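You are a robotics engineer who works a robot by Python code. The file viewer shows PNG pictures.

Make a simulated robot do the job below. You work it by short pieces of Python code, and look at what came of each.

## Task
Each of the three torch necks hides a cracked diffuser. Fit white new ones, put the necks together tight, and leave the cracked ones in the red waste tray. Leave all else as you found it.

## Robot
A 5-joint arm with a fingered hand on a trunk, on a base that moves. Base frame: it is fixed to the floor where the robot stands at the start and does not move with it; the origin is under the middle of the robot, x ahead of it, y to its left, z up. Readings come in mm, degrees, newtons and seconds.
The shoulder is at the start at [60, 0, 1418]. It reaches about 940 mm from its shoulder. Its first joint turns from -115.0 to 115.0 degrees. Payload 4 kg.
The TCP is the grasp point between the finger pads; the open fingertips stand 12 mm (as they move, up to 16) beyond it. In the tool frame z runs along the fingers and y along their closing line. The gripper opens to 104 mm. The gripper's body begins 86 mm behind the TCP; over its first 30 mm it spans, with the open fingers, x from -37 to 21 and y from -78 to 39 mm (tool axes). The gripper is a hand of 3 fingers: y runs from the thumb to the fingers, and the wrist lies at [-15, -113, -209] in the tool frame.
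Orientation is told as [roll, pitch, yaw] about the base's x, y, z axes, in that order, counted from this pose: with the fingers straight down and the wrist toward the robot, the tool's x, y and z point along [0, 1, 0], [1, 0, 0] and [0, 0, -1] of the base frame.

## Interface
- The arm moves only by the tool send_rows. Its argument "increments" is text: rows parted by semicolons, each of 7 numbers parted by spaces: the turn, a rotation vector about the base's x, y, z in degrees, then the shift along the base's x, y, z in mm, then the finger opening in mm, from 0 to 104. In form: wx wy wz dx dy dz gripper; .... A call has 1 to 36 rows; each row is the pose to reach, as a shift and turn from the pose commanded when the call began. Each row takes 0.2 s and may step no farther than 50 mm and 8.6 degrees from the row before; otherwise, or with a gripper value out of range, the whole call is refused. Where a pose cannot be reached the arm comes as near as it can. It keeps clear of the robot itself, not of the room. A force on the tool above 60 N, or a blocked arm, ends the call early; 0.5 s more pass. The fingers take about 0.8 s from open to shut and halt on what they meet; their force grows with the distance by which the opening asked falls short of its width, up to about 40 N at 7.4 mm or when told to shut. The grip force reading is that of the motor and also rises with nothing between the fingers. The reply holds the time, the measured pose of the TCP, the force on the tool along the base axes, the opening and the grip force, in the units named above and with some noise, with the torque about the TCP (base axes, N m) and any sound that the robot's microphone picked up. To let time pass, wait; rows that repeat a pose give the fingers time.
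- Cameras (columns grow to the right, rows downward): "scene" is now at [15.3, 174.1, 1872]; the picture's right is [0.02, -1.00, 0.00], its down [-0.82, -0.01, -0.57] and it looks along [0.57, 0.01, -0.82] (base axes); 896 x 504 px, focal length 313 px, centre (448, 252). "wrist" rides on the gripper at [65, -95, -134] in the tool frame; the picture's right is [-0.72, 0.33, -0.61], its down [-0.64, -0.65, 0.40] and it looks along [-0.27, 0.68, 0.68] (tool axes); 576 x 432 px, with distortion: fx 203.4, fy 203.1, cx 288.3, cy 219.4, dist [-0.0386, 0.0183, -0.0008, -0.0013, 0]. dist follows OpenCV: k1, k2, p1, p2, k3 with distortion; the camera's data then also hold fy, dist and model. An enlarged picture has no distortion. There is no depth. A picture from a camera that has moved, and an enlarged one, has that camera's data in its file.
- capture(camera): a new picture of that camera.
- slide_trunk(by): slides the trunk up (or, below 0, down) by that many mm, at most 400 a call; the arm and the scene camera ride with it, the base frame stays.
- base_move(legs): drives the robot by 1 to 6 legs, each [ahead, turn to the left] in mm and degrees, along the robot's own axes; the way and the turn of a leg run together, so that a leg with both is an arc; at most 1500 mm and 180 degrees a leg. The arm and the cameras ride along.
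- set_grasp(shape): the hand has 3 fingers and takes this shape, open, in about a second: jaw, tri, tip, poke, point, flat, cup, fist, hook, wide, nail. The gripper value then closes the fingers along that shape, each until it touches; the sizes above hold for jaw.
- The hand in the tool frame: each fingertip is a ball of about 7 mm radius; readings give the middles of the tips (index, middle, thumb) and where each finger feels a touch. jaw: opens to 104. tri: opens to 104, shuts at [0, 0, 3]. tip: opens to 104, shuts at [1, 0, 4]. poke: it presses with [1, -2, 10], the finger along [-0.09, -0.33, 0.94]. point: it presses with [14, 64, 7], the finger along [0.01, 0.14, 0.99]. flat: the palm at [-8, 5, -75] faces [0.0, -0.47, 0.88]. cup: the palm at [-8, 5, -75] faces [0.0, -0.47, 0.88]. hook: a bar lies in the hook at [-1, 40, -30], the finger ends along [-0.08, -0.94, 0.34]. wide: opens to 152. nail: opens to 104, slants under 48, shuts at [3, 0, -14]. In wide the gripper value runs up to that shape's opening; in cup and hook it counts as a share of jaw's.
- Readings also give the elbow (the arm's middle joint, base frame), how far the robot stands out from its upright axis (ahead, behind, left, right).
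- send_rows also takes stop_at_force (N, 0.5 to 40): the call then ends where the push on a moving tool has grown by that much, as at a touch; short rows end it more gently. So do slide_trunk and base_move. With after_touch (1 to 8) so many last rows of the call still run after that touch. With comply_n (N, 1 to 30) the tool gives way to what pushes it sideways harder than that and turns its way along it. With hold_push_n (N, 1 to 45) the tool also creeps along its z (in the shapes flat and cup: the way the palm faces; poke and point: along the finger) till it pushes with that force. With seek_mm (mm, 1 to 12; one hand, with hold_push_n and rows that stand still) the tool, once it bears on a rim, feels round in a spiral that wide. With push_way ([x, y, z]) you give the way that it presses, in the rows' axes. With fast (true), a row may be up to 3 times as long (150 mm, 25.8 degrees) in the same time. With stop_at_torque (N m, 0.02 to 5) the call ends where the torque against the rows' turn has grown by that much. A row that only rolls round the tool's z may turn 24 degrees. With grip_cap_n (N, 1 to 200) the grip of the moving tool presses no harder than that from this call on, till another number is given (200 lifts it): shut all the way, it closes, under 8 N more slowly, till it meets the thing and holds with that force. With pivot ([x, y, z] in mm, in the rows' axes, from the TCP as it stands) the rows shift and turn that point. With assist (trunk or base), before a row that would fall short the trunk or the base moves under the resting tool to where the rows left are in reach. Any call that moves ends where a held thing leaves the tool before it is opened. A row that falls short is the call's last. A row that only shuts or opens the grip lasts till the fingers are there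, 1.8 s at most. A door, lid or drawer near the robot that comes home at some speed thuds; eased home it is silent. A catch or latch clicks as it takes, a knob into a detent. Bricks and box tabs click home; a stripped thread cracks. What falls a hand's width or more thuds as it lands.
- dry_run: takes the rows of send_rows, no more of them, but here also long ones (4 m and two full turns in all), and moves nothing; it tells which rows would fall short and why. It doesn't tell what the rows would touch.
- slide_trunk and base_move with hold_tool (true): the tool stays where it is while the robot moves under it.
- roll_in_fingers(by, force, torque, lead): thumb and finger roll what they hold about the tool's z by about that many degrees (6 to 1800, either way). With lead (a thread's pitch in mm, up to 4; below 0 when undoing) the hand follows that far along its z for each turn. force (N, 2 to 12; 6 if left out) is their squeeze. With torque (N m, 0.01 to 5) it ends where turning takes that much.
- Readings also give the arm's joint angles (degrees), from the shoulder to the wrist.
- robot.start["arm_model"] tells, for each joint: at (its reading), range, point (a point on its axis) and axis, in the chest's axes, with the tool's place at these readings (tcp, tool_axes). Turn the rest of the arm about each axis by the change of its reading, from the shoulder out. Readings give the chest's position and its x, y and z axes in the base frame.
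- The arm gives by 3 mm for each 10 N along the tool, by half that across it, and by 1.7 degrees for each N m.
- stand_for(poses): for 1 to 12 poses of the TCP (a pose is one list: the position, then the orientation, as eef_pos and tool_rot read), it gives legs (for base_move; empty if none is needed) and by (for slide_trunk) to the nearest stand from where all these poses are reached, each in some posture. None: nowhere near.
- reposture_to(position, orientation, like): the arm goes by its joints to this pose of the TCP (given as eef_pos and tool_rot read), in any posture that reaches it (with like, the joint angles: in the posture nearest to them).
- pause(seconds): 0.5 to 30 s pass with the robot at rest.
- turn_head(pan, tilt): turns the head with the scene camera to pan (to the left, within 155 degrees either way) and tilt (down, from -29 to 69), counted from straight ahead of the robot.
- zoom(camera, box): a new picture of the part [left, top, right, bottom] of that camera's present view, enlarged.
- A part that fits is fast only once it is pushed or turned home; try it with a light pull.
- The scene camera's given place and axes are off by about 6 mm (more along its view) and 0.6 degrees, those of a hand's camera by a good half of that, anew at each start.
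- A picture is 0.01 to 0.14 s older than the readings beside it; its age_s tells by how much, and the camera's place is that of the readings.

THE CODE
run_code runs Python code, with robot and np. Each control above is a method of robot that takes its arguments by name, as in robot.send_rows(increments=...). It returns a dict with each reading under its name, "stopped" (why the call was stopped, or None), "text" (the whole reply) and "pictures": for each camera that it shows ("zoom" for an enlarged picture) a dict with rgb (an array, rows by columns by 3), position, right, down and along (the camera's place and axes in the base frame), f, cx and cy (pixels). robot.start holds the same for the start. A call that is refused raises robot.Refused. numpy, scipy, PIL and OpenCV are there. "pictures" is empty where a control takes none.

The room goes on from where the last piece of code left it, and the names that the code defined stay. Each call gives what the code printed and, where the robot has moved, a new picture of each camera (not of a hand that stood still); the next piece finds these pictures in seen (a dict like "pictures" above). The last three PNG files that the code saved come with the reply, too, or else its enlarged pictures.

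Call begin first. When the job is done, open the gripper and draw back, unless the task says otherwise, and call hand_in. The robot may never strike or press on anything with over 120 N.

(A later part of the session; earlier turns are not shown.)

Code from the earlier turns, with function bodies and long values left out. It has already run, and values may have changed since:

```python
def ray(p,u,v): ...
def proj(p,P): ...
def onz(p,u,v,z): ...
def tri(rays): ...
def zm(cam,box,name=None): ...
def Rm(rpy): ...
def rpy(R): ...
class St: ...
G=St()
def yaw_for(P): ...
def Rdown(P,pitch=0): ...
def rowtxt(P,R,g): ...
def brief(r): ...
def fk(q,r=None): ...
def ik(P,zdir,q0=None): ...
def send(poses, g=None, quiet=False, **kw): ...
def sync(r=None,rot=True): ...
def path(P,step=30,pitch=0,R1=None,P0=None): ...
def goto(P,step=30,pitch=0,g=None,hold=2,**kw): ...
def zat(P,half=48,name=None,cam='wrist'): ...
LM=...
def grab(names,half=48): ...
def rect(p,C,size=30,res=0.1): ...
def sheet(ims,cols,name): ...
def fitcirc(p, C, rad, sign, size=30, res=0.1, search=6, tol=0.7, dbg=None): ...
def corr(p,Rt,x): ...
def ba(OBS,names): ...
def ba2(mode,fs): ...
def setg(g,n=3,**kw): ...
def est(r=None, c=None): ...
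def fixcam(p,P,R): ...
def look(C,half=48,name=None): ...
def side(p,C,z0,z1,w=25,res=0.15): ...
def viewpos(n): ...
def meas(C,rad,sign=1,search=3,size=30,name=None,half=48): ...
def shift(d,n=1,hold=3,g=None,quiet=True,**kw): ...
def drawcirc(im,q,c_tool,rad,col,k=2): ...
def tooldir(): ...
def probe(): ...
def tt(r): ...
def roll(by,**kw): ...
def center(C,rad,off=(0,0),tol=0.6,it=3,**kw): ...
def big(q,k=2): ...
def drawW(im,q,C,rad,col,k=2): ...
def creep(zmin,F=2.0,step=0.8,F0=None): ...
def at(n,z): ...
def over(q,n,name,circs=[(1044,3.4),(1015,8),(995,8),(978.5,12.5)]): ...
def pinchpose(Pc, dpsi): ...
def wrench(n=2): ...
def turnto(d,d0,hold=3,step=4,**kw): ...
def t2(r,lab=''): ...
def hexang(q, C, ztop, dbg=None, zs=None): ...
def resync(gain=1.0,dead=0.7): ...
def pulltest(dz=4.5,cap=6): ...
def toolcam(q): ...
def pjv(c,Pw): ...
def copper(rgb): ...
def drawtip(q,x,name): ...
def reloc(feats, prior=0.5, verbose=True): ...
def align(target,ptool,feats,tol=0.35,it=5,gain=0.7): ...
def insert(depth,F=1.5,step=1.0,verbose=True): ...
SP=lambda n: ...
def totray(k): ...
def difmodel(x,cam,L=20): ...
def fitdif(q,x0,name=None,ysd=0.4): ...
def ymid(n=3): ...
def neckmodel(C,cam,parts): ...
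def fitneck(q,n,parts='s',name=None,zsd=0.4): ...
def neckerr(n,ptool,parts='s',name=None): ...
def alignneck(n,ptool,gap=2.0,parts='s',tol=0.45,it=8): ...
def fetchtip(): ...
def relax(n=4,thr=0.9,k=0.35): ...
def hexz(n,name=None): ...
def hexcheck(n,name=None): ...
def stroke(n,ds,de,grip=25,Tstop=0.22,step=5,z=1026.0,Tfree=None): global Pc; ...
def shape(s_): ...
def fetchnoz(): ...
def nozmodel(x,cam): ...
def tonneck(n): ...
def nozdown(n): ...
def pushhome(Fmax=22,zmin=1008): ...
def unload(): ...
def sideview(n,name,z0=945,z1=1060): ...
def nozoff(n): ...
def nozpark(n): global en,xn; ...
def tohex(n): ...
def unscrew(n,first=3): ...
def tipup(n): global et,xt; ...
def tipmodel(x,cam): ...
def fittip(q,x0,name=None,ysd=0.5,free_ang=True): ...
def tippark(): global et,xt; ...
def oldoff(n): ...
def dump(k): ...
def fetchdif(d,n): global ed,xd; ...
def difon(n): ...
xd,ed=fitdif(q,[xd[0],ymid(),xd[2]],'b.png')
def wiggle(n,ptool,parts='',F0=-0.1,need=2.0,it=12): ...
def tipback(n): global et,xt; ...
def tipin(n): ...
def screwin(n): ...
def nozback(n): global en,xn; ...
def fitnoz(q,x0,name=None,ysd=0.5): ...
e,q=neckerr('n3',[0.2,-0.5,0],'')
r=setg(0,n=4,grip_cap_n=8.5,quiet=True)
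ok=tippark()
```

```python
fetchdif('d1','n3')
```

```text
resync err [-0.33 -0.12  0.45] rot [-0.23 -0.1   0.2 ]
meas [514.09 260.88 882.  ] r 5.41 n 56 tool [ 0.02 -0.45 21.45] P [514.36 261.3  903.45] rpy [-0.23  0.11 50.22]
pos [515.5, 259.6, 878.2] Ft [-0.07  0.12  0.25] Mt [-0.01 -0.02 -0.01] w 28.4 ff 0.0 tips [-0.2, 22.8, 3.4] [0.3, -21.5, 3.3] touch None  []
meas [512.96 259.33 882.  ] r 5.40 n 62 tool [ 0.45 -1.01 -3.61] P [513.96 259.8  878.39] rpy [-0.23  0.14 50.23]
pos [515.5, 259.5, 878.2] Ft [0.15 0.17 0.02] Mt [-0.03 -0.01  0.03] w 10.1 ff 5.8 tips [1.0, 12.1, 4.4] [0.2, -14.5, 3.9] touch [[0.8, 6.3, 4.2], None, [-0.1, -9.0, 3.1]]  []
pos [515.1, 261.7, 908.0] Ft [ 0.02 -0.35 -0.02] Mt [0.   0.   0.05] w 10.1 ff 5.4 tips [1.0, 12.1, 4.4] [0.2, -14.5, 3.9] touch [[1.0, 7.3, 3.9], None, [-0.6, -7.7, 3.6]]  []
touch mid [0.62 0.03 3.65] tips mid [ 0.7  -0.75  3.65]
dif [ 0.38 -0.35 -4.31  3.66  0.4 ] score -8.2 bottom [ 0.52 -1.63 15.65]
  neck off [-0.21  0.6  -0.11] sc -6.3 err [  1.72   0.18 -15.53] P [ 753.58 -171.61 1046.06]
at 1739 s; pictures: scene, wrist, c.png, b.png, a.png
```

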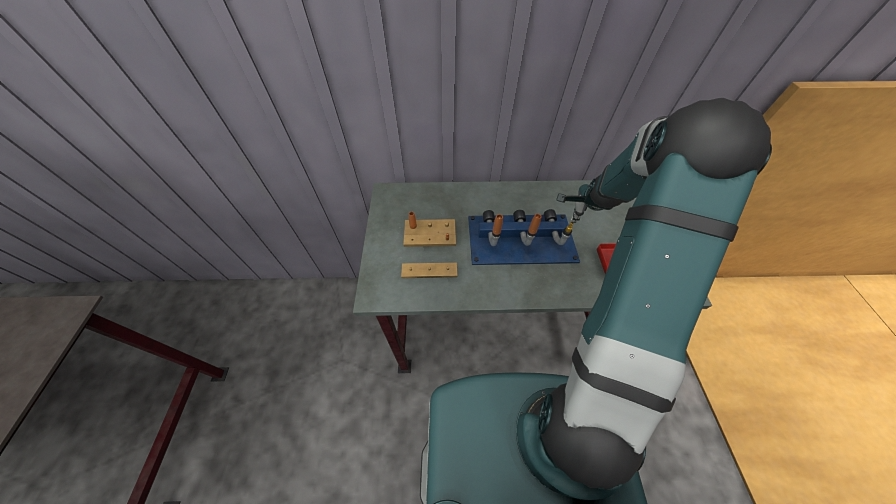

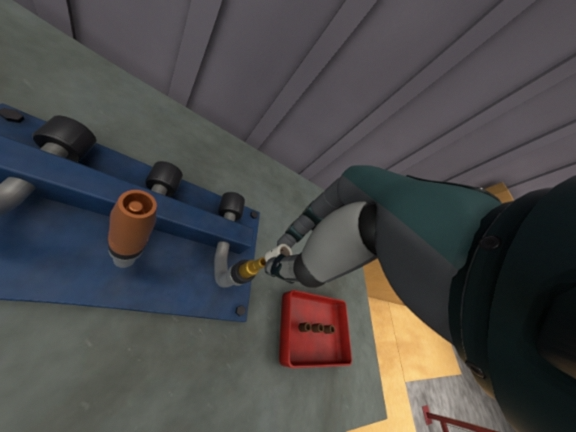

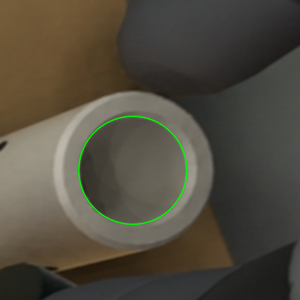

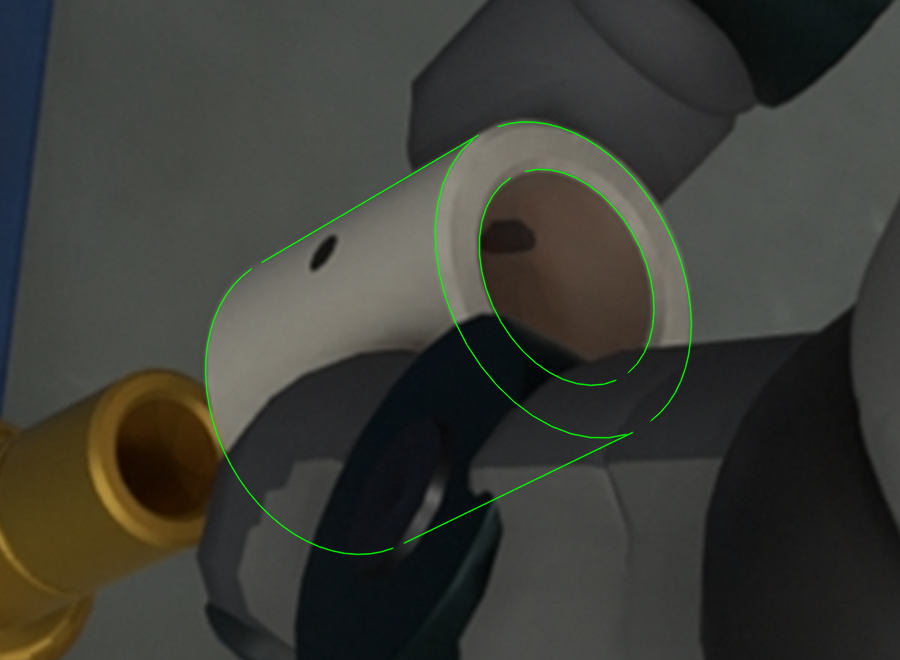

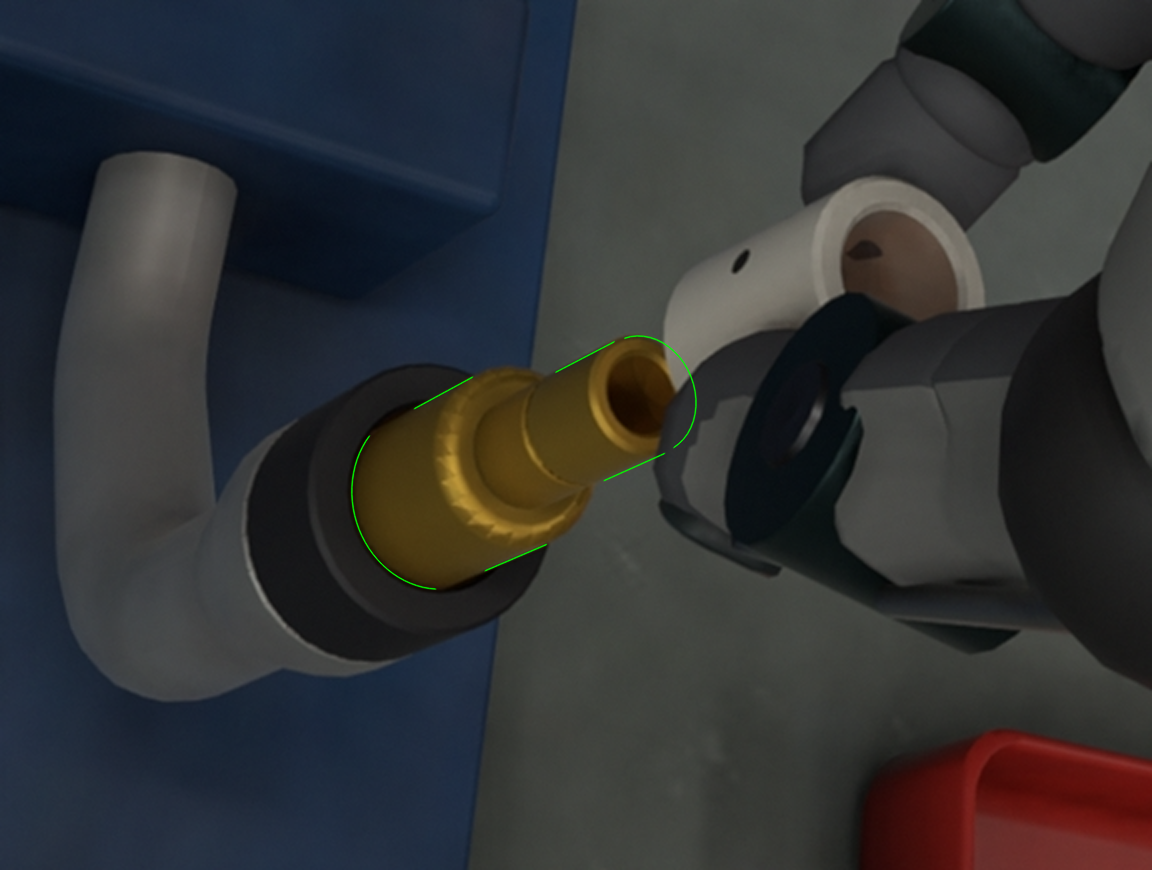

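```python
def difon(n):
    global xd,ed
    e,q=alignneck(n,ed)
    r=insert(6,F=1.2);e,q=neckerr(n,ed,'')
    if e[2]<2:
        q=look(G.P-[0,0,15],48);xd,ed=fitdif(q,[xd[0],ymid(),xd[2]],'b.png')
        if not wiggle(n,ed,'s'): return False
    for i in range(3):
        relax(2,1.0);r=insert(22,F=2.0,step=1.5);e,q=neckerr(n,ed,'','a.png')
        if e[2]>18.5 or r['mean force'][2]>1.5: break
    return e[2]>18.5
ok=difon('n3');print(ok)
```

```text
neck off [-0.24  0.62 -0.1 ] sc -6.5 err [  1.69   0.2  -15.52] P [ 753.58 -171.61 1046.06]
  neck off [-0.03  0.7  -0.03] sc -4.9 err [ 0.81  0.12 -4.9 ] P [ 754.66 -171.46 1035.5 ]
  neck off [-0.37 -0.47 -0.04] sc -4.7 err [-0.59 -0.24 -3.9 ] P [ 755.73 -172.26 1034.5 ]
  neck off [-0.28  0.08 -0.06] sc -4.7 err [ 0.16  0.24 -2.66] P [ 755.07 -172.21 1033.24]
[(1031.3, [0.0, 0.5, 0.5]), (1031.1, [-0.0, 0.0, -0.6]), (1030.6, [-0.1, 0.4, -2.0])]
pos [755.8, -172.3, 1030.6] Ft [-0.05  0.31 -1.91] Mt [ 0.01  0.02 -0.  ] w 10.8 ff 4.9 tips [1.0, 12.1, 4.4] [0.9, -13.5, 2.8] touch [[0.8, 7.9, 3.9], None, [1.3, -7.8, 2.4]]  []
  neck off [ 0.11  0.52 -0.02] sc -4.3 err [ 0.17  0.15 -0.15] P [ 755.44 -171.67 1030.77]
touch mid [0.75 0.57 3.35] tips mid [ 0.3  -0.2   3.35]
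dif [ 0.54  0.24 -4.34  4.45  1.01] score -8.4 bottom [ 0.89 -1.31 15.59]
  neck off [-0.28  1.39 -0.03] sc -4.7 err [-0.17 -0.36 -0.05] P [ 755.07 -170.67 1030.61]
   Fz 1.7
  neck off [ 0.44  0.11 -0.04] sc -4.4 err [ 0.83 -0.05  0.1 ] P [ 754.8  -172.25 1030.45]
   Fz -0.0
  neck off [ 0.01 -0.52 -0.04] sc -4.5 err [0.62 0.01 1.21] P [ 754.55 -172.95 1029.34]
   Fz 0.2
  neck off [-0.35 -0.17 -0.02] sc -4.6 err [0.54 0.   2.3 ] P [ 754.3  -172.59 1028.26]
   Fz 0.2
relaxed F [0.04 0.27 0.16]
[(1026.7, [-0.5, 0.4, -0.4]), (1025.0, [-0.1, -0.1, 0.3]), (1024.0, [-0.2, 0.3, 0.2]), (1022.4, [-0.4, 0.2, -0.4]), (1021.2, [0.1, 0.1, -0.3]), (1020.0, [-0.1, -0.8, -0.0]), (1016.7, [0.1, -0.2, -0.3]), (1015.6, [1.5, -0.9, -0.8]), (1014.3, [0.7, -0.3, -0.3]), (1011.7, [0.4, -0.3, -0.8]), (1011.2, [0.2, -0.3, -2.0]), (1012.5, [0.1, -0.6, -3.6])]
pos [755.6, -171.6, 1012.5] Ft [ 0.32 -0.76 -3.33] Mt [ 0.04 -0.   -0.03] w 8.2 ff 6.0 tips [1.0, 11.1, 4.9] [0.5, -14.6, 2.7] touch [[1.4, 6.3, 4.4], None, [-0.3, -7.3, 2.7]]  []
  neck off [ 1.44 -0.4  -0.02] sc -2.8 err [ 0.56 -0.7  18.42] P [ 756.03 -172.1  1012.15]
False
at 1766 s; pictures: scene, wrist, b.png, a.png
```

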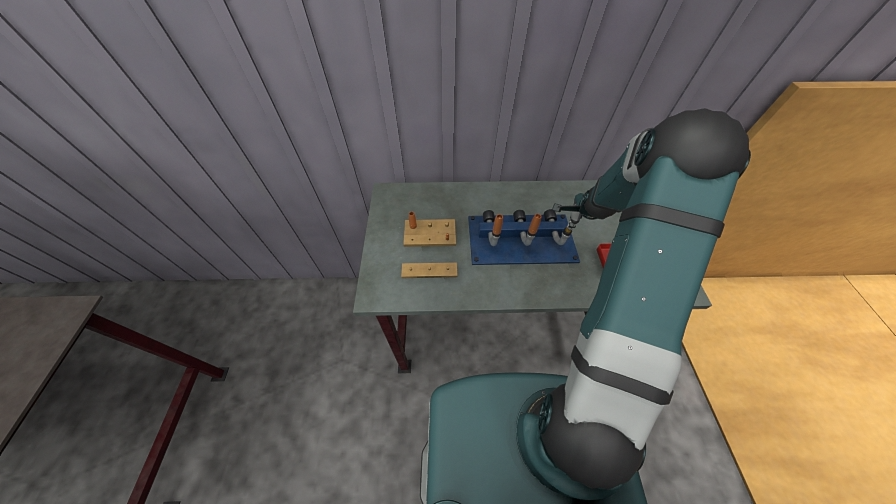

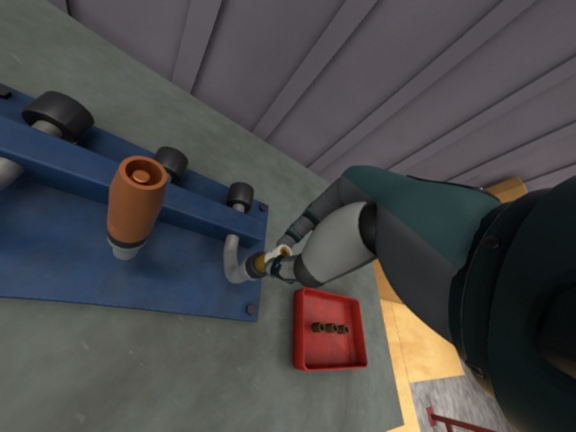

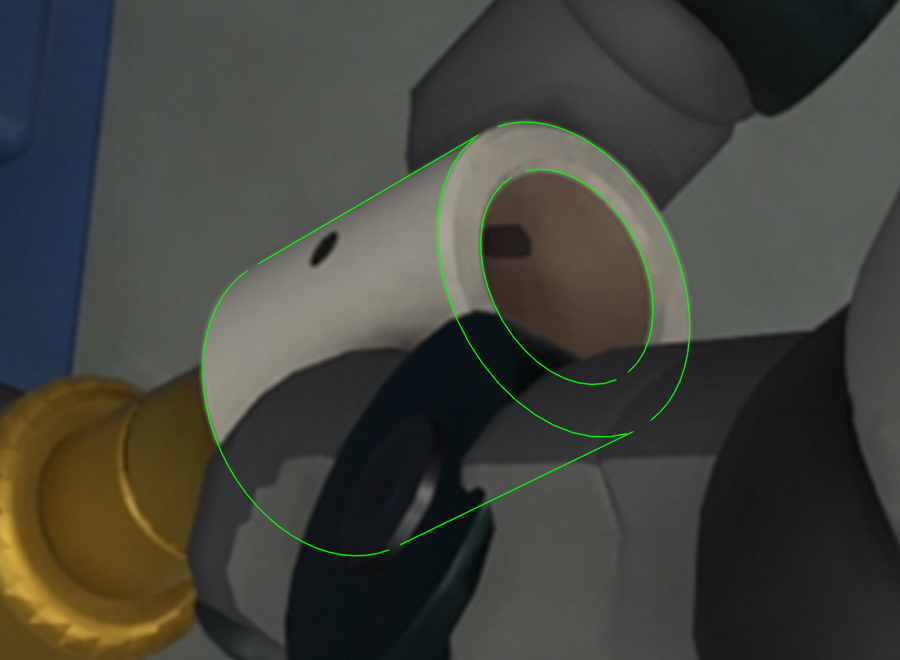

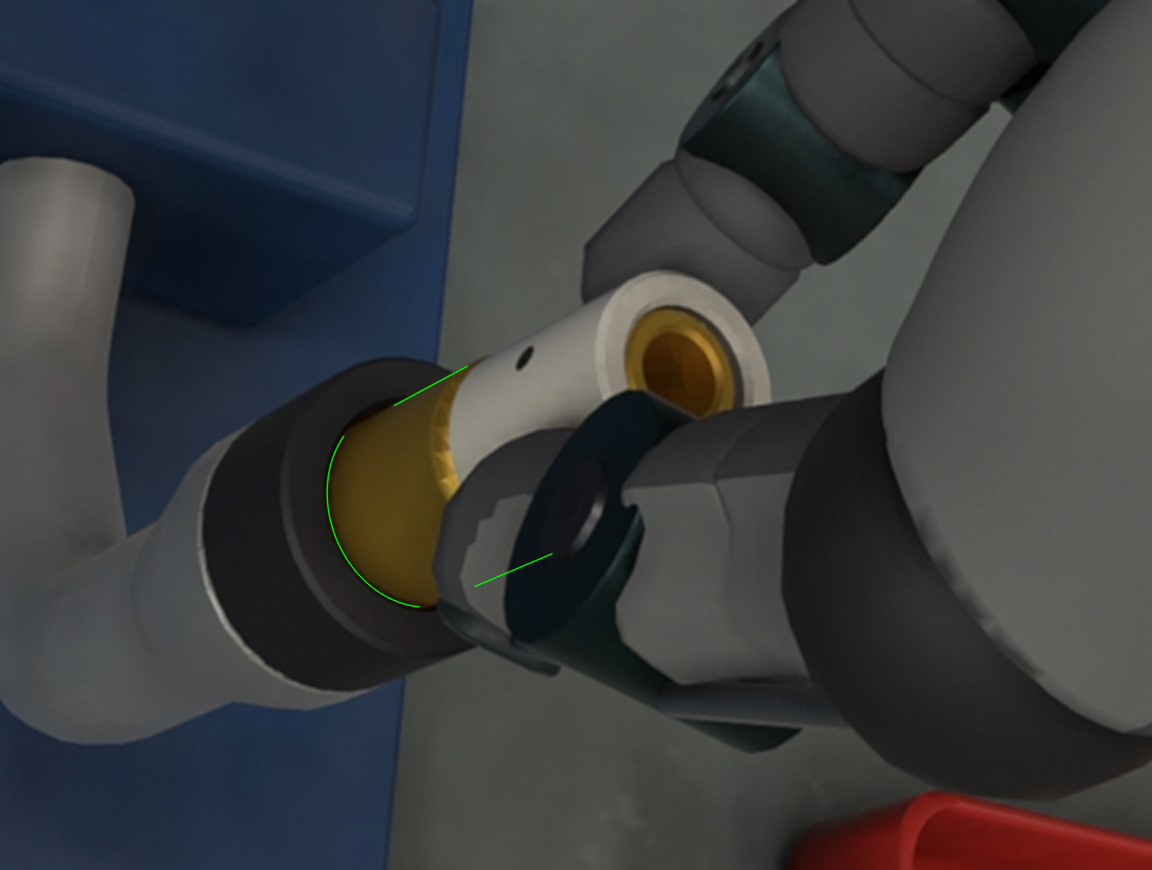

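```python
import inspect
tipback('n3')
```

```text
pos [754.9, -172.2, 1011.5] Ft [ 0.03  0.04 -0.03] Mt [ 0.    0.03 -0.04] w 24.6 ff 0.0 tips [-0.1, 20.5, 5.1] [0.7, -23.3, 2.7] touch None  []
pos [670.0, 193.8, 886.3] Ft [-0.44  0.18  0.21] Mt [ 0.02  0.   -0.03] w 22.8 ff 0.0 tips [0.6, 19.5, 5.1] [0.2, -21.3, 2.8] touch None  []
hex [  0.05  14.    -0.2   -0.8  882.4 ] yaw 35.3
   reloc t [1.17 0.13 0.69] n 2 res [0.1, 0.02]
   reloc t [ 0.02 -0.07  0.58] n 2 res [0.16, 0.14]
 align err [ 0.26 -0.31  0.58] z 879.0048113107075
pos [670.9, 195.1, 878.8] Ft [ 0.12  0.01 -0.15] Mt [-0.02 -0.02 -0.01] w 8.1 ff 6.9 tips [2.7, 10.3, 4.3] [0.1, -11.9, 3.2] touch [[0.6, 4.8, 4.0], None, [1.2, -6.0, 2.4]]  []
pos [670.0, 195.3, 903.4] Ft [ 0.38 -0.27 -0.1 ] Mt [-0.   -0.01 -0.04] w 8.0 ff 7.1 tips [2.7, 10.3, 4.3] [0.1, -11.9, 3.2] touch [[1.2, 6.0, 3.5], None, [0.6, -5.7, 3.6]]  []
touch mid [0.83 0.1  3.4 ] tips mid [ 1.85 -0.5   3.5 ]
tip [-0.59 -0.19 -3.69  1.19  0.79 55.37] score -8.4 stud end [-0.24 -0.71 21.8 ] others [[-0.3, -0.7], [-1.6, -0.9], [-0.2, -0.8], [-0.2, -0.7], [-0.6, -2.1]]
  neck off [-0.3   0.4  -0.02] sc -3.8 err [ -0.25   0.79 -15.76] P [ 754.53 -171.58 1052.54]
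at 1800 s; pictures: scene, wrist, c.png, b.png, a.png
```

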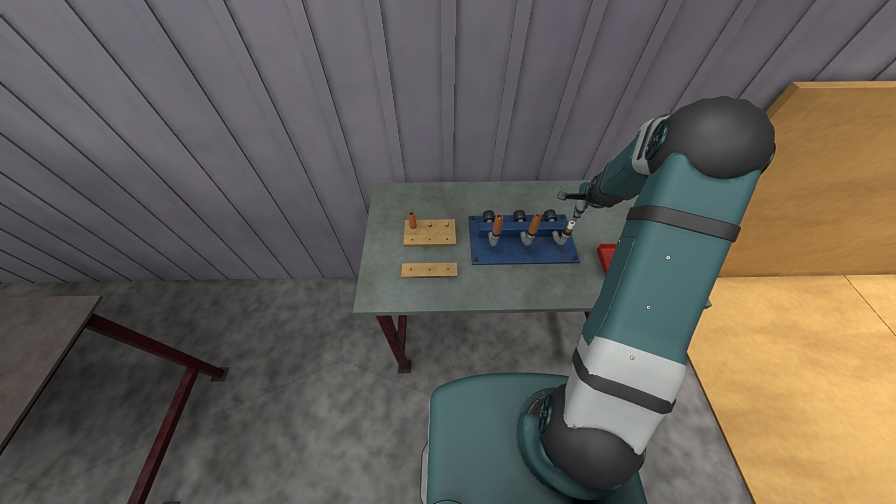

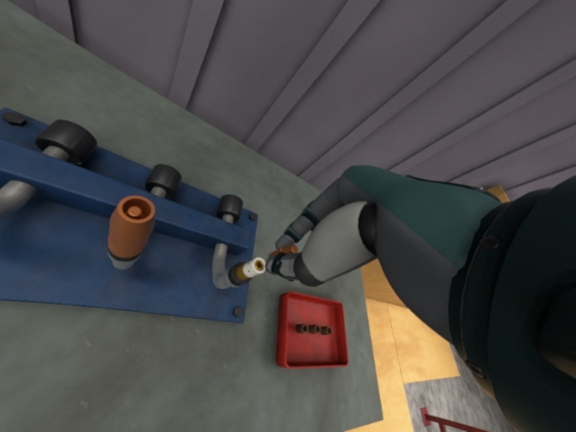

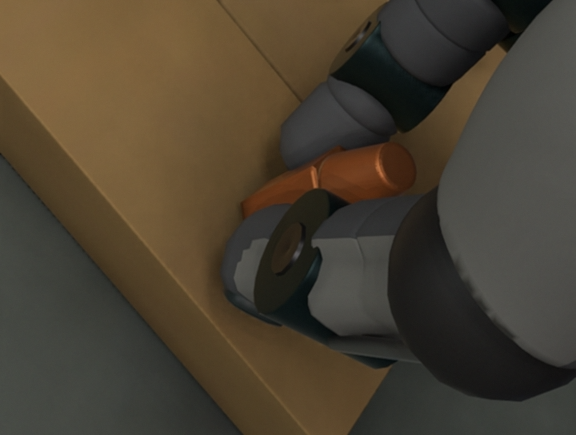

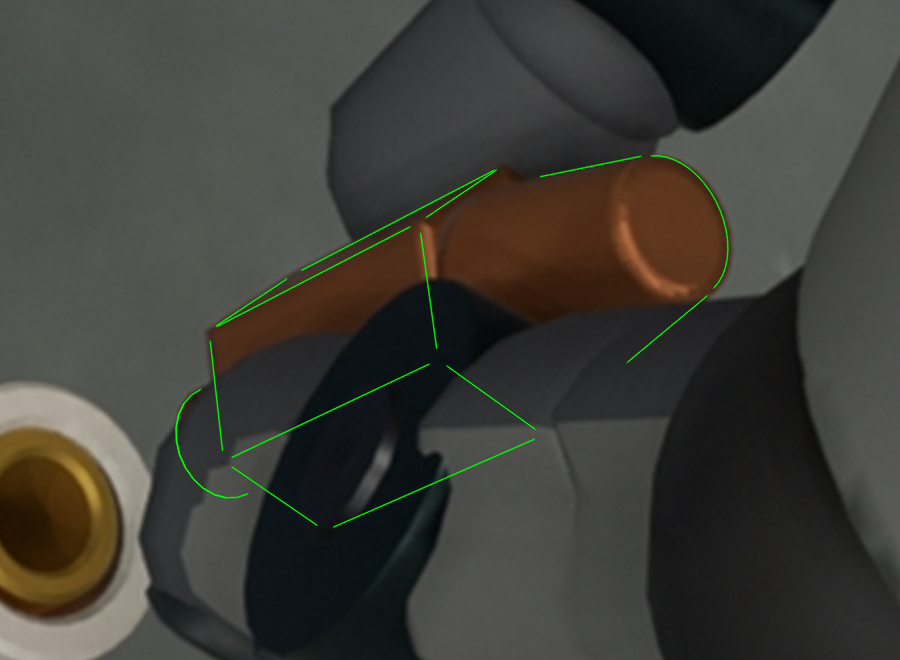

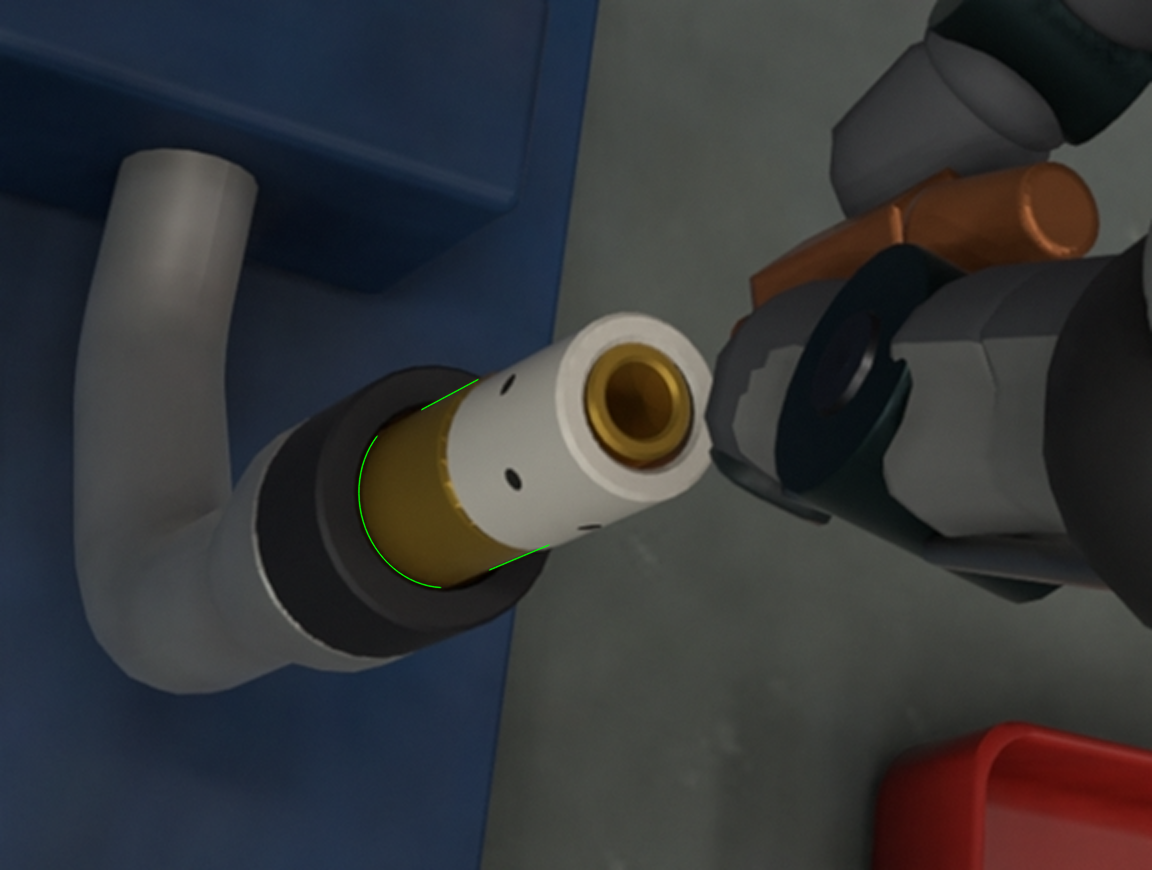

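```python
ok=tipin('n3');print(ok)
```

```text
neck off [-0.31  0.41 -0.01] sc -3.9 err [ -0.26   0.79 -15.76] P [ 754.53 -171.58 1052.54]
  neck off [-0.26  1.04 -0.  ] sc -3.9 err [-0.29  0.79 -6.79] P [ 754.62 -170.96 1043.58]
  neck off [-0.21  0.07 -0.02] sc -3.8 err [ 0.33 -0.45 -3.51] P [ 754.05 -170.7  1040.28]
  neck off [-0.51 -0.14 -0.02] sc -3.8 err [ 0.29 -0.48 -2.48] P [ 753.78 -170.86 1039.25]
  neck off [ 0.45  0.36 -0.03] sc -3.7 err [-0.17  0.4  -2.22] P [ 755.2  -171.23 1038.98]
[(1039.4, [-0.1, -0.4, 0.0]), (1037.4, [0.2, -0.1, -0.4]), (1036.9, [0.1, -0.1, -0.1]), (1035.4, [-0.6, -0.1, -0.1]), (1033.8, [0.7, 0.0, -0.3]), (1033.5, [2.5, -0.7, 0.6]), (1033.4, [3.3, -0.8, -0.6])]
pos [754.0, -170.6, 1033.4] Ft [ 3.46 -0.68 -0.38] Mt [-0.01  0.03 -0.02] w 7.3 ff 7.1 tips [2.7, 10.3, 4.3] [1.0, -11.3, 2.7] touch [[1.2, 5.3, 4.3], None, [1.1, -5.6, 3.0]]  []
  neck off [ 0.26  0.38 -0.01] sc -3.8 err [ 0.41 -0.07  3.46] P [ 754.41 -170.72 1033.32]
relaxed F [-0.17  0.88 -0.35]
[(1032.2, [-0.2, 0.2, -1.6]), (1032.2, [-0.2, -0.0, -2.2])]
pos [754.8, -169.7, 1032.2] Ft [ 0.18 -0.21 -2.35] Mt [ 0.   -0.04 -0.02] w 8.1 ff 6.9 tips [2.7, 10.3, 4.3] [0.8, -11.8, 3.4] touch [[0.9, 5.6, 4.1], None, [1.3, -5.8, 3.1]]  []
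relaxed F [-0.15 -0.09  1.96]
  neck off [ 0.51  0.75 -0.03] sc -3.9 err [ 0.35 -0.44  4.3 ] P [ 754.72 -170.02 1032.47]
True
at 1818 s; pictures: scene, wrist, a.png
```

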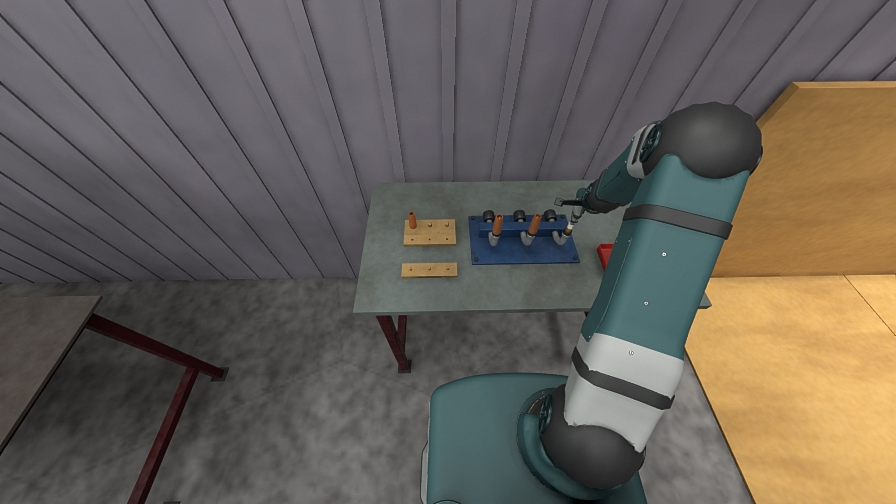

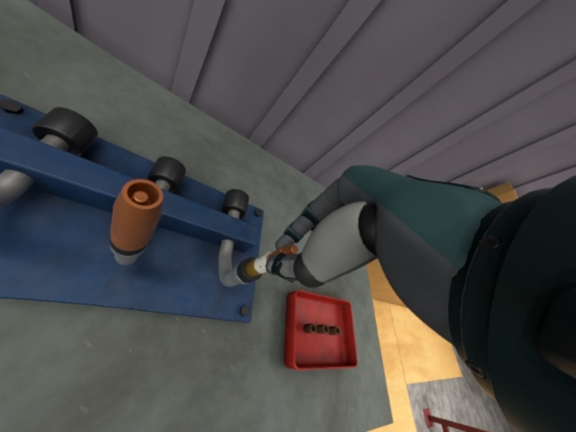

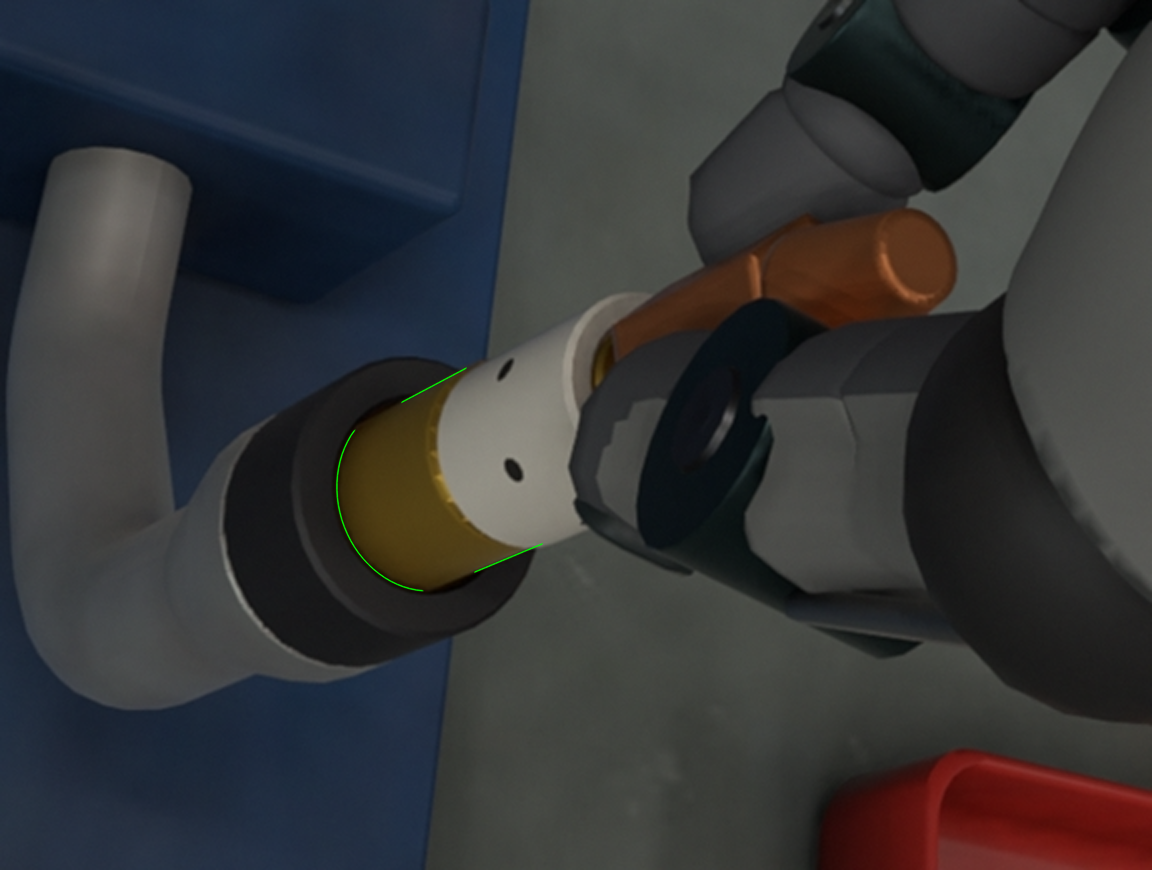

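```python
ok=screwin('n3');print(ok)
```

```text
t 1828.6 pos [754.8, -170.6, 1031.6] rot [-0.1, 0.2, 0.3] F [-0.3, -0.4, 0.6] M [-0.01, -0.01, -0.03] w 14.9 ff 0.0  
   > fingers rolled: 182.0
   > strokes: 5
  neck off [ 0.17 -0.03 -0.05] sc -3.7 err [  0.45  -1.09 -16.41] P [ 754.03 -170.63 1031.36]
pull dF -3.6 dz 1.4  6.2
t 1855.4 pos [754.7, -171.7, 1029.8] rot [-0.1, 0.2, 0.3] F [0.0, -1.0, -0.3] M [-0.02, -0.02, -0.01] w 17.8 ff 0.1  
   > mean force: [-0.81, -0.31, 0.12]
   > fingers rolled: 302.0
   > strokes: 8
tot 484.0
t 1874.7 pos [754.6, -171.5, 1029.8] rot [-0.1, 0.2, 0.3] F [-0.1, 0.0, 0.5] M [0.01, 0.0, 0.02] w 17.0 ff 0.2  
   > mean force: [-1.71, -0.03, -0.07]
   > fingers rolled: 297.0
   > strokes: 8
tot 781.0
t 1893.6 pos [754.7, -169.3, 1030.1] rot [-0.1, 0.2, 0.3] F [-0.7, 0.5, -0.1] M [0.01, 0.0, 0.0] w 17.0 ff 0.0 STOP it turns too hard, or the strokes slip, at about 0.06 N m
   > mean force: [-0.99, -0.08, 0.2]
   > fingers rolled: 281.0
   > strokes: 8
   > stopped: it turns too hard, or the strokes slip, at about 0.06 N m
tot 1062.0
hex [   0.04   42.     -0.4     0.6  1032.8 ]
True
at 1895 s; pictures: scene, wrist, a.png
```

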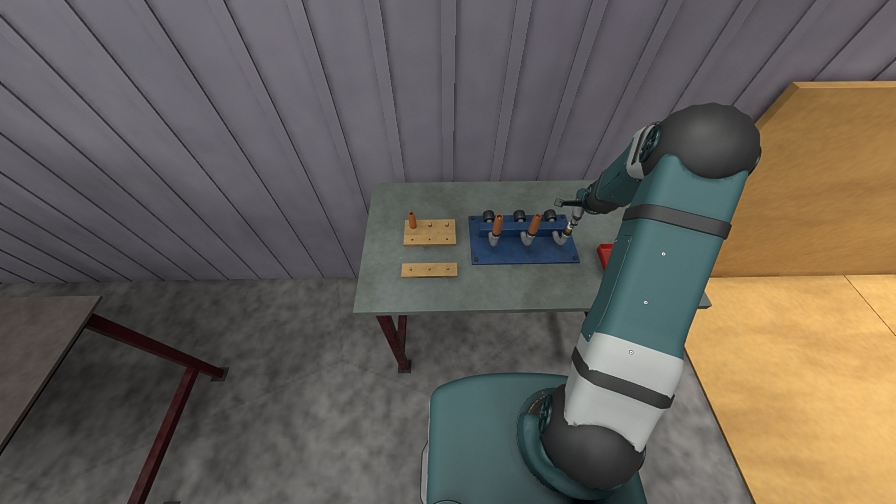

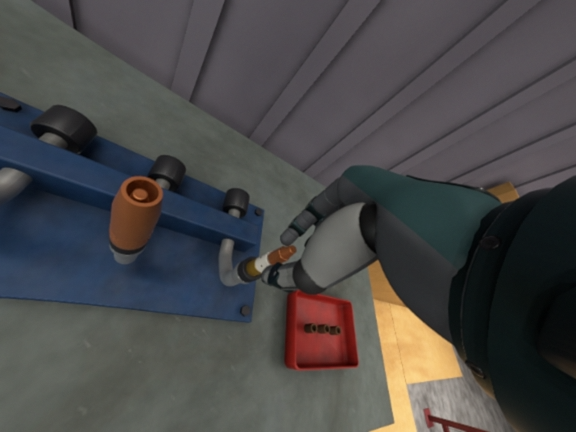

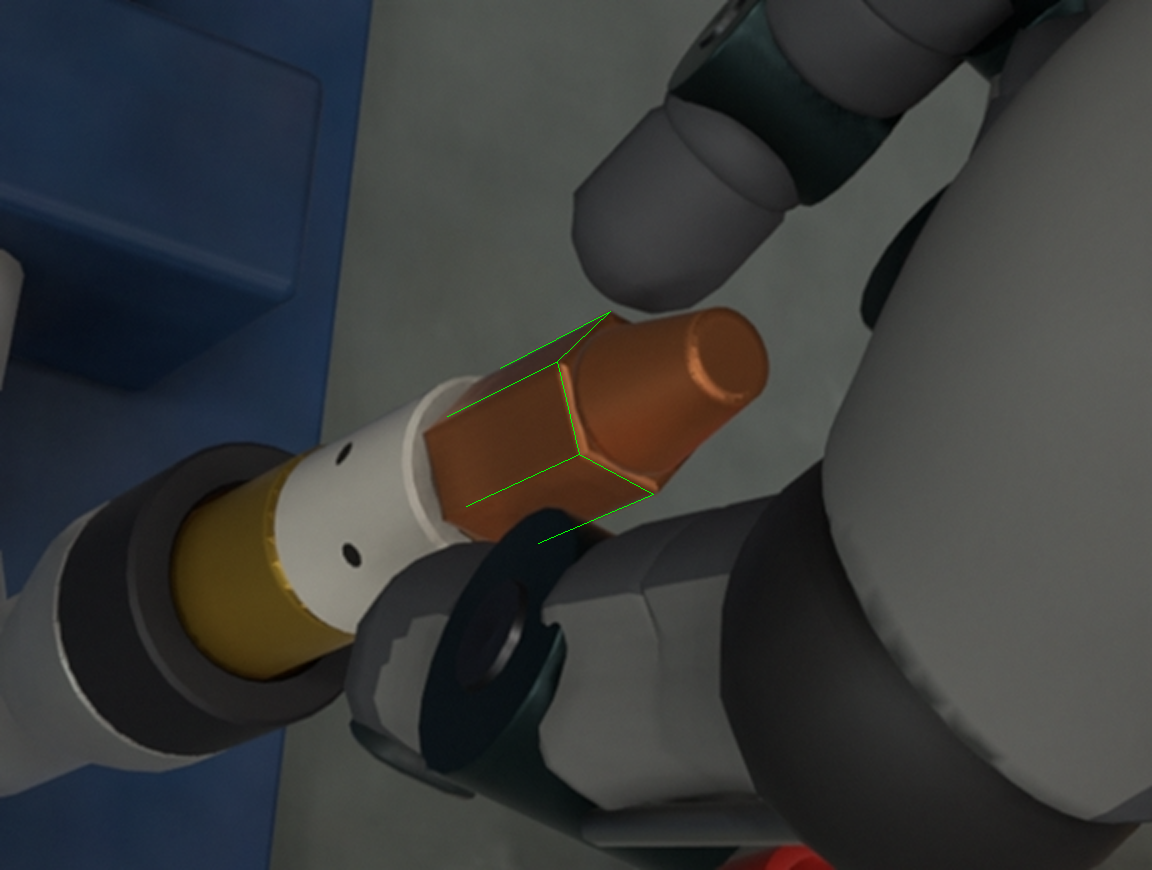

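```python
h=42.
ds=(h+30-yaw_for(LM['n3'])+15)%60-15;print(ds)
T=stroke('n3',ds+2,-37,grip=26,Tstop=0.215,step=5);print(T)
h=hexcheck('n3','a.png')
```

```text
12.123293747995007
resync err [ 0.69 -0.26 -0.41] rot [-0.18  0.21  0.33]
corr [ 0.06  0.66 -0.06] -3.6
grip pos [754.1, -171.3, 1028.5] rot [-10.1, 0.4, 14.1] F [-0.43, -0.9, -0.02] M [0.04, -0.05, -0.02] w 4.6 ff 25.8 tips [0.6, 8.8, 4.6] [-0.5, -11.9, 2.3] t [[1.0, 5.5, 3.6], None, [-0.2, -6.3, 3.3]]  
  d 9 Mz 0.017 F [-1.47  1.07 -0.1 ] w 4.6 tips [0.6, 8.8, 4.6] [0.3, -11.0, 2.9] 
  d 4 Mz 0.033 F [-1.9   0.29  0.06] w 4.3 tips [0.6, 8.8, 4.6] [0.1, -11.1, 2.8] 
  d -1 Mz 0.067 F [-0.95 -0.72  0.1 ] w 4.3 tips [0.6, 8.8, 4.6] [-1.3, -10.8, 2.6] 
  d -6 Mz 0.067 F [-0.99 -1.81 -0.04] w 4.6 tips [0.6, 8.8, 4.6] [0.9, -11.4, 3.2] 
  d -11 Mz 0.083 F [-0.48 -0.98 -0.04] w 4.6 tips [0.6, 8.8, 4.6] [0.9, -11.4, 3.2] 
  d -16 Mz 0.087 F [-1.85 -1.92  0.03] w 4.7 tips [0.6, 8.8, 4.6] [1.1, -10.6, 2.6] 
  d -21 Mz 0.097 F [-0.73 -3.09 -0.04] w 4.7 tips [0.6, 8.8, 4.6] [1.1, -10.6, 2.6] 
  d -26 Mz 0.100 F [-0.21 -3.89 -0.35] w 4.7 tips [1.2, 10.3, 4.4] [1.1, -9.8, 3.0] 
  d -31 Mz 0.090 F [-0.96 -1.52  0.21] w 4.9 tips [1.2, 10.3, 4.4] [0.3, -10.1, 2.9] 
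  d -36 Mz 0.130 F [-1.31 -1.79 -0.26] w 4.6 tips [1.2, 10.3, 4.4] [0.3, -10.1, 2.9] 
  d -37 Mz 0.127 F [-1.31 -2.45  0.03] w 5.2 tips [1.2, 10.3, 4.4] [0.3, -10.1, 2.9] 
0.13
hex [   0.05    8.     -0.2     0.4  1032.8 ]
at 1928 s; pictures: scene, wrist, a.png
```

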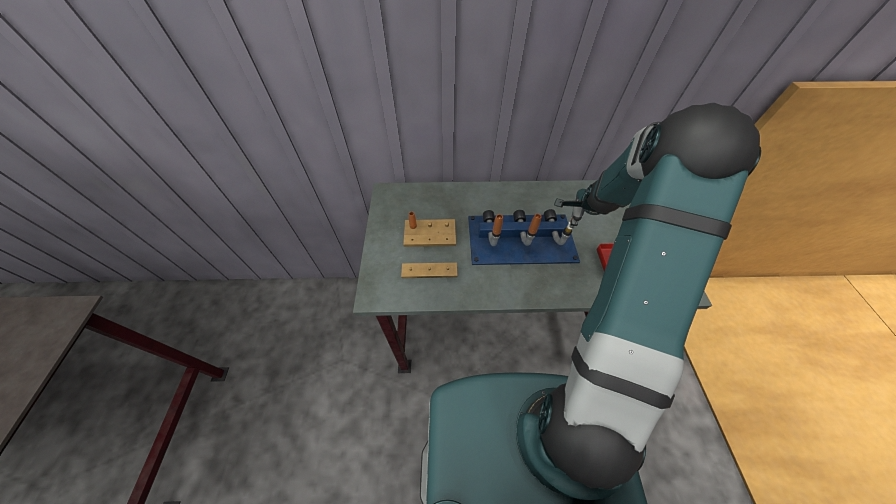

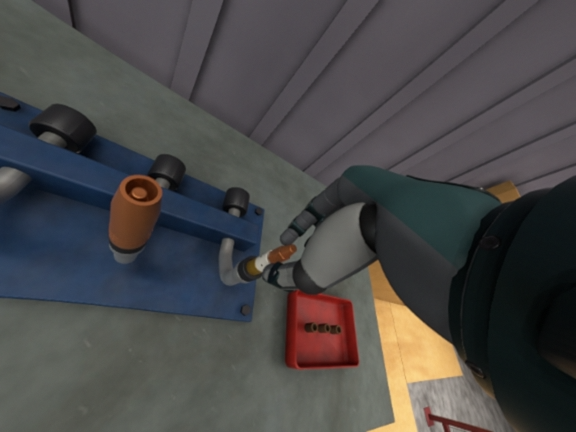

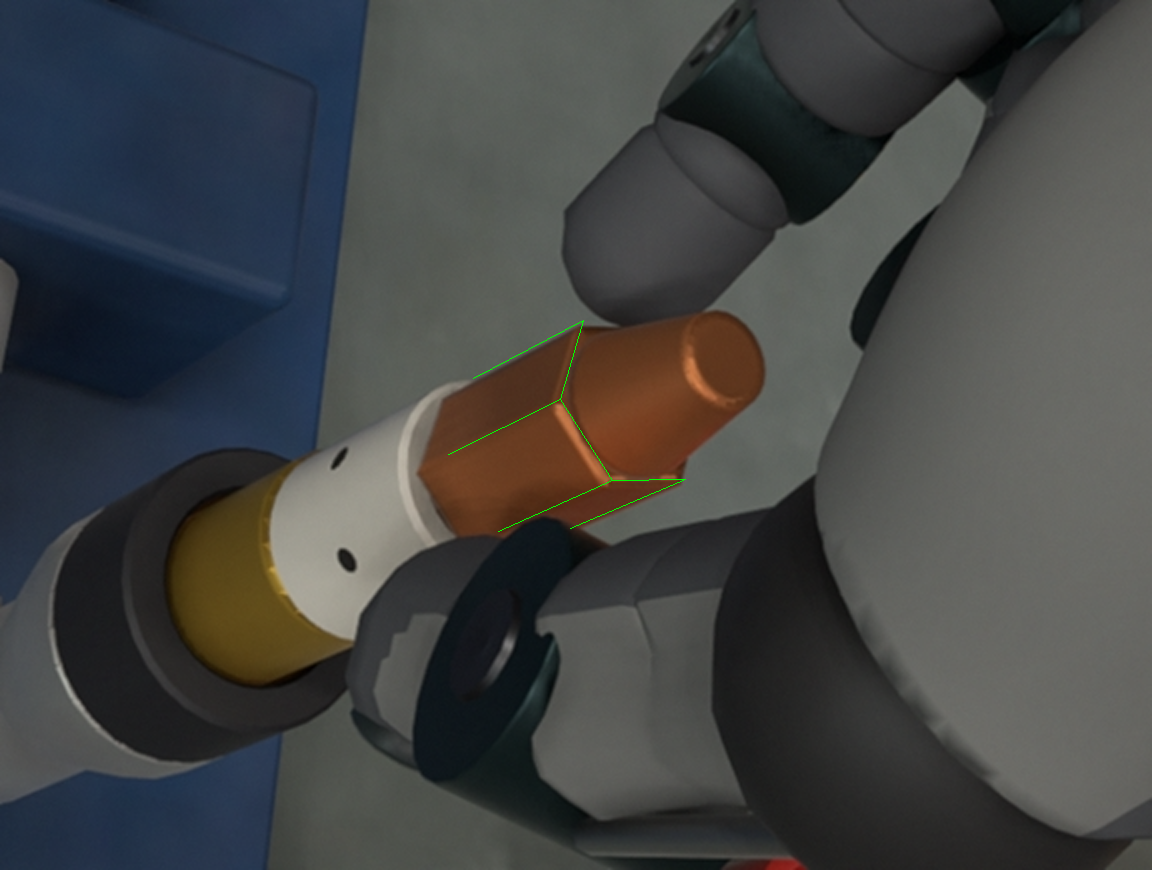

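```python
ds=(h+30-yaw_for(LM['n3'])+15)%60-15;print(ds)
T=stroke('n3',min(ds,36),-20,grip=28,Tstop=0.205,step=5);print(T)
h=hexcheck('n3','a.png')
```

```text
38.12329374799501
resync err [ 0.22 -0.17 -0.98] rot [-0.1   0.32  0.12]
corr [ 0.62  0.78 -0.77] -3.7
corr [-0.78  0.35  0.78] -3.5
corr [-0.68  0.37  0.78] -3.5
grip pos [753.8, -168.6, 1030.7] rot [-29.5, 0.1, 35.9] F [2.24, -0.26, 0.24] M [0.05, -0.06, 0.01] w 5.6 ff 28.0 tips [1.3, 9.0, 3.3] [0.0, -11.0, 1.5] t [[1.4, 5.6, 4.3], None, [0.7, -6.8, 2.0]]  
  d 31 Mz 0.063 F [2.51 1.45 0.38] w 5.2 tips [1.3, 9.0, 3.3] [-0.8, -11.9, 1.8] 
  d 26 Mz 0.120 F [2.04 1.65 0.42] w 4.6 tips [1.3, 9.0, 3.3] [-0.8, -11.9, 1.8] 
  d 21 Mz 0.147 F [1.74 0.46 0.1 ] w 4.6 tips [1.3, 9.0, 3.3] [-0.8, -11.9, 1.8] 
  d 16 Mz 0.173 F [2.27 1.21 0.05] w 4.9 tips [1.3, 9.0, 3.3] [0.6, -10.9, 2.0] 
  d 11 Mz 0.110 F [ 7.17  3.94 -1.08] w 3.0 tips [1.8, 3.8, 3.1] [12.7, 11.3, -6.3] 
Traceback (most recent call last):
  File "code111", line 2, in <module>
    T=stroke('n3',min(ds,36),-20,grip=28,Tstop=0.205,step=5);print(T)
  File "code70", line 15, in stroke
    if np.linalg.norm(r['mean force'][:2])>8 or abs(r['fingertips'][2][0])>7: print('SLIP',d,r['mean force'],r['fingertips']);break
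                      ~^^^^^^^^^^^^^^
KeyError: 'mean force'
at 1949 s; pictures: scene, wrist, 2141_zoom.png, 2144_zoom.png, 2147_zoom.png
```

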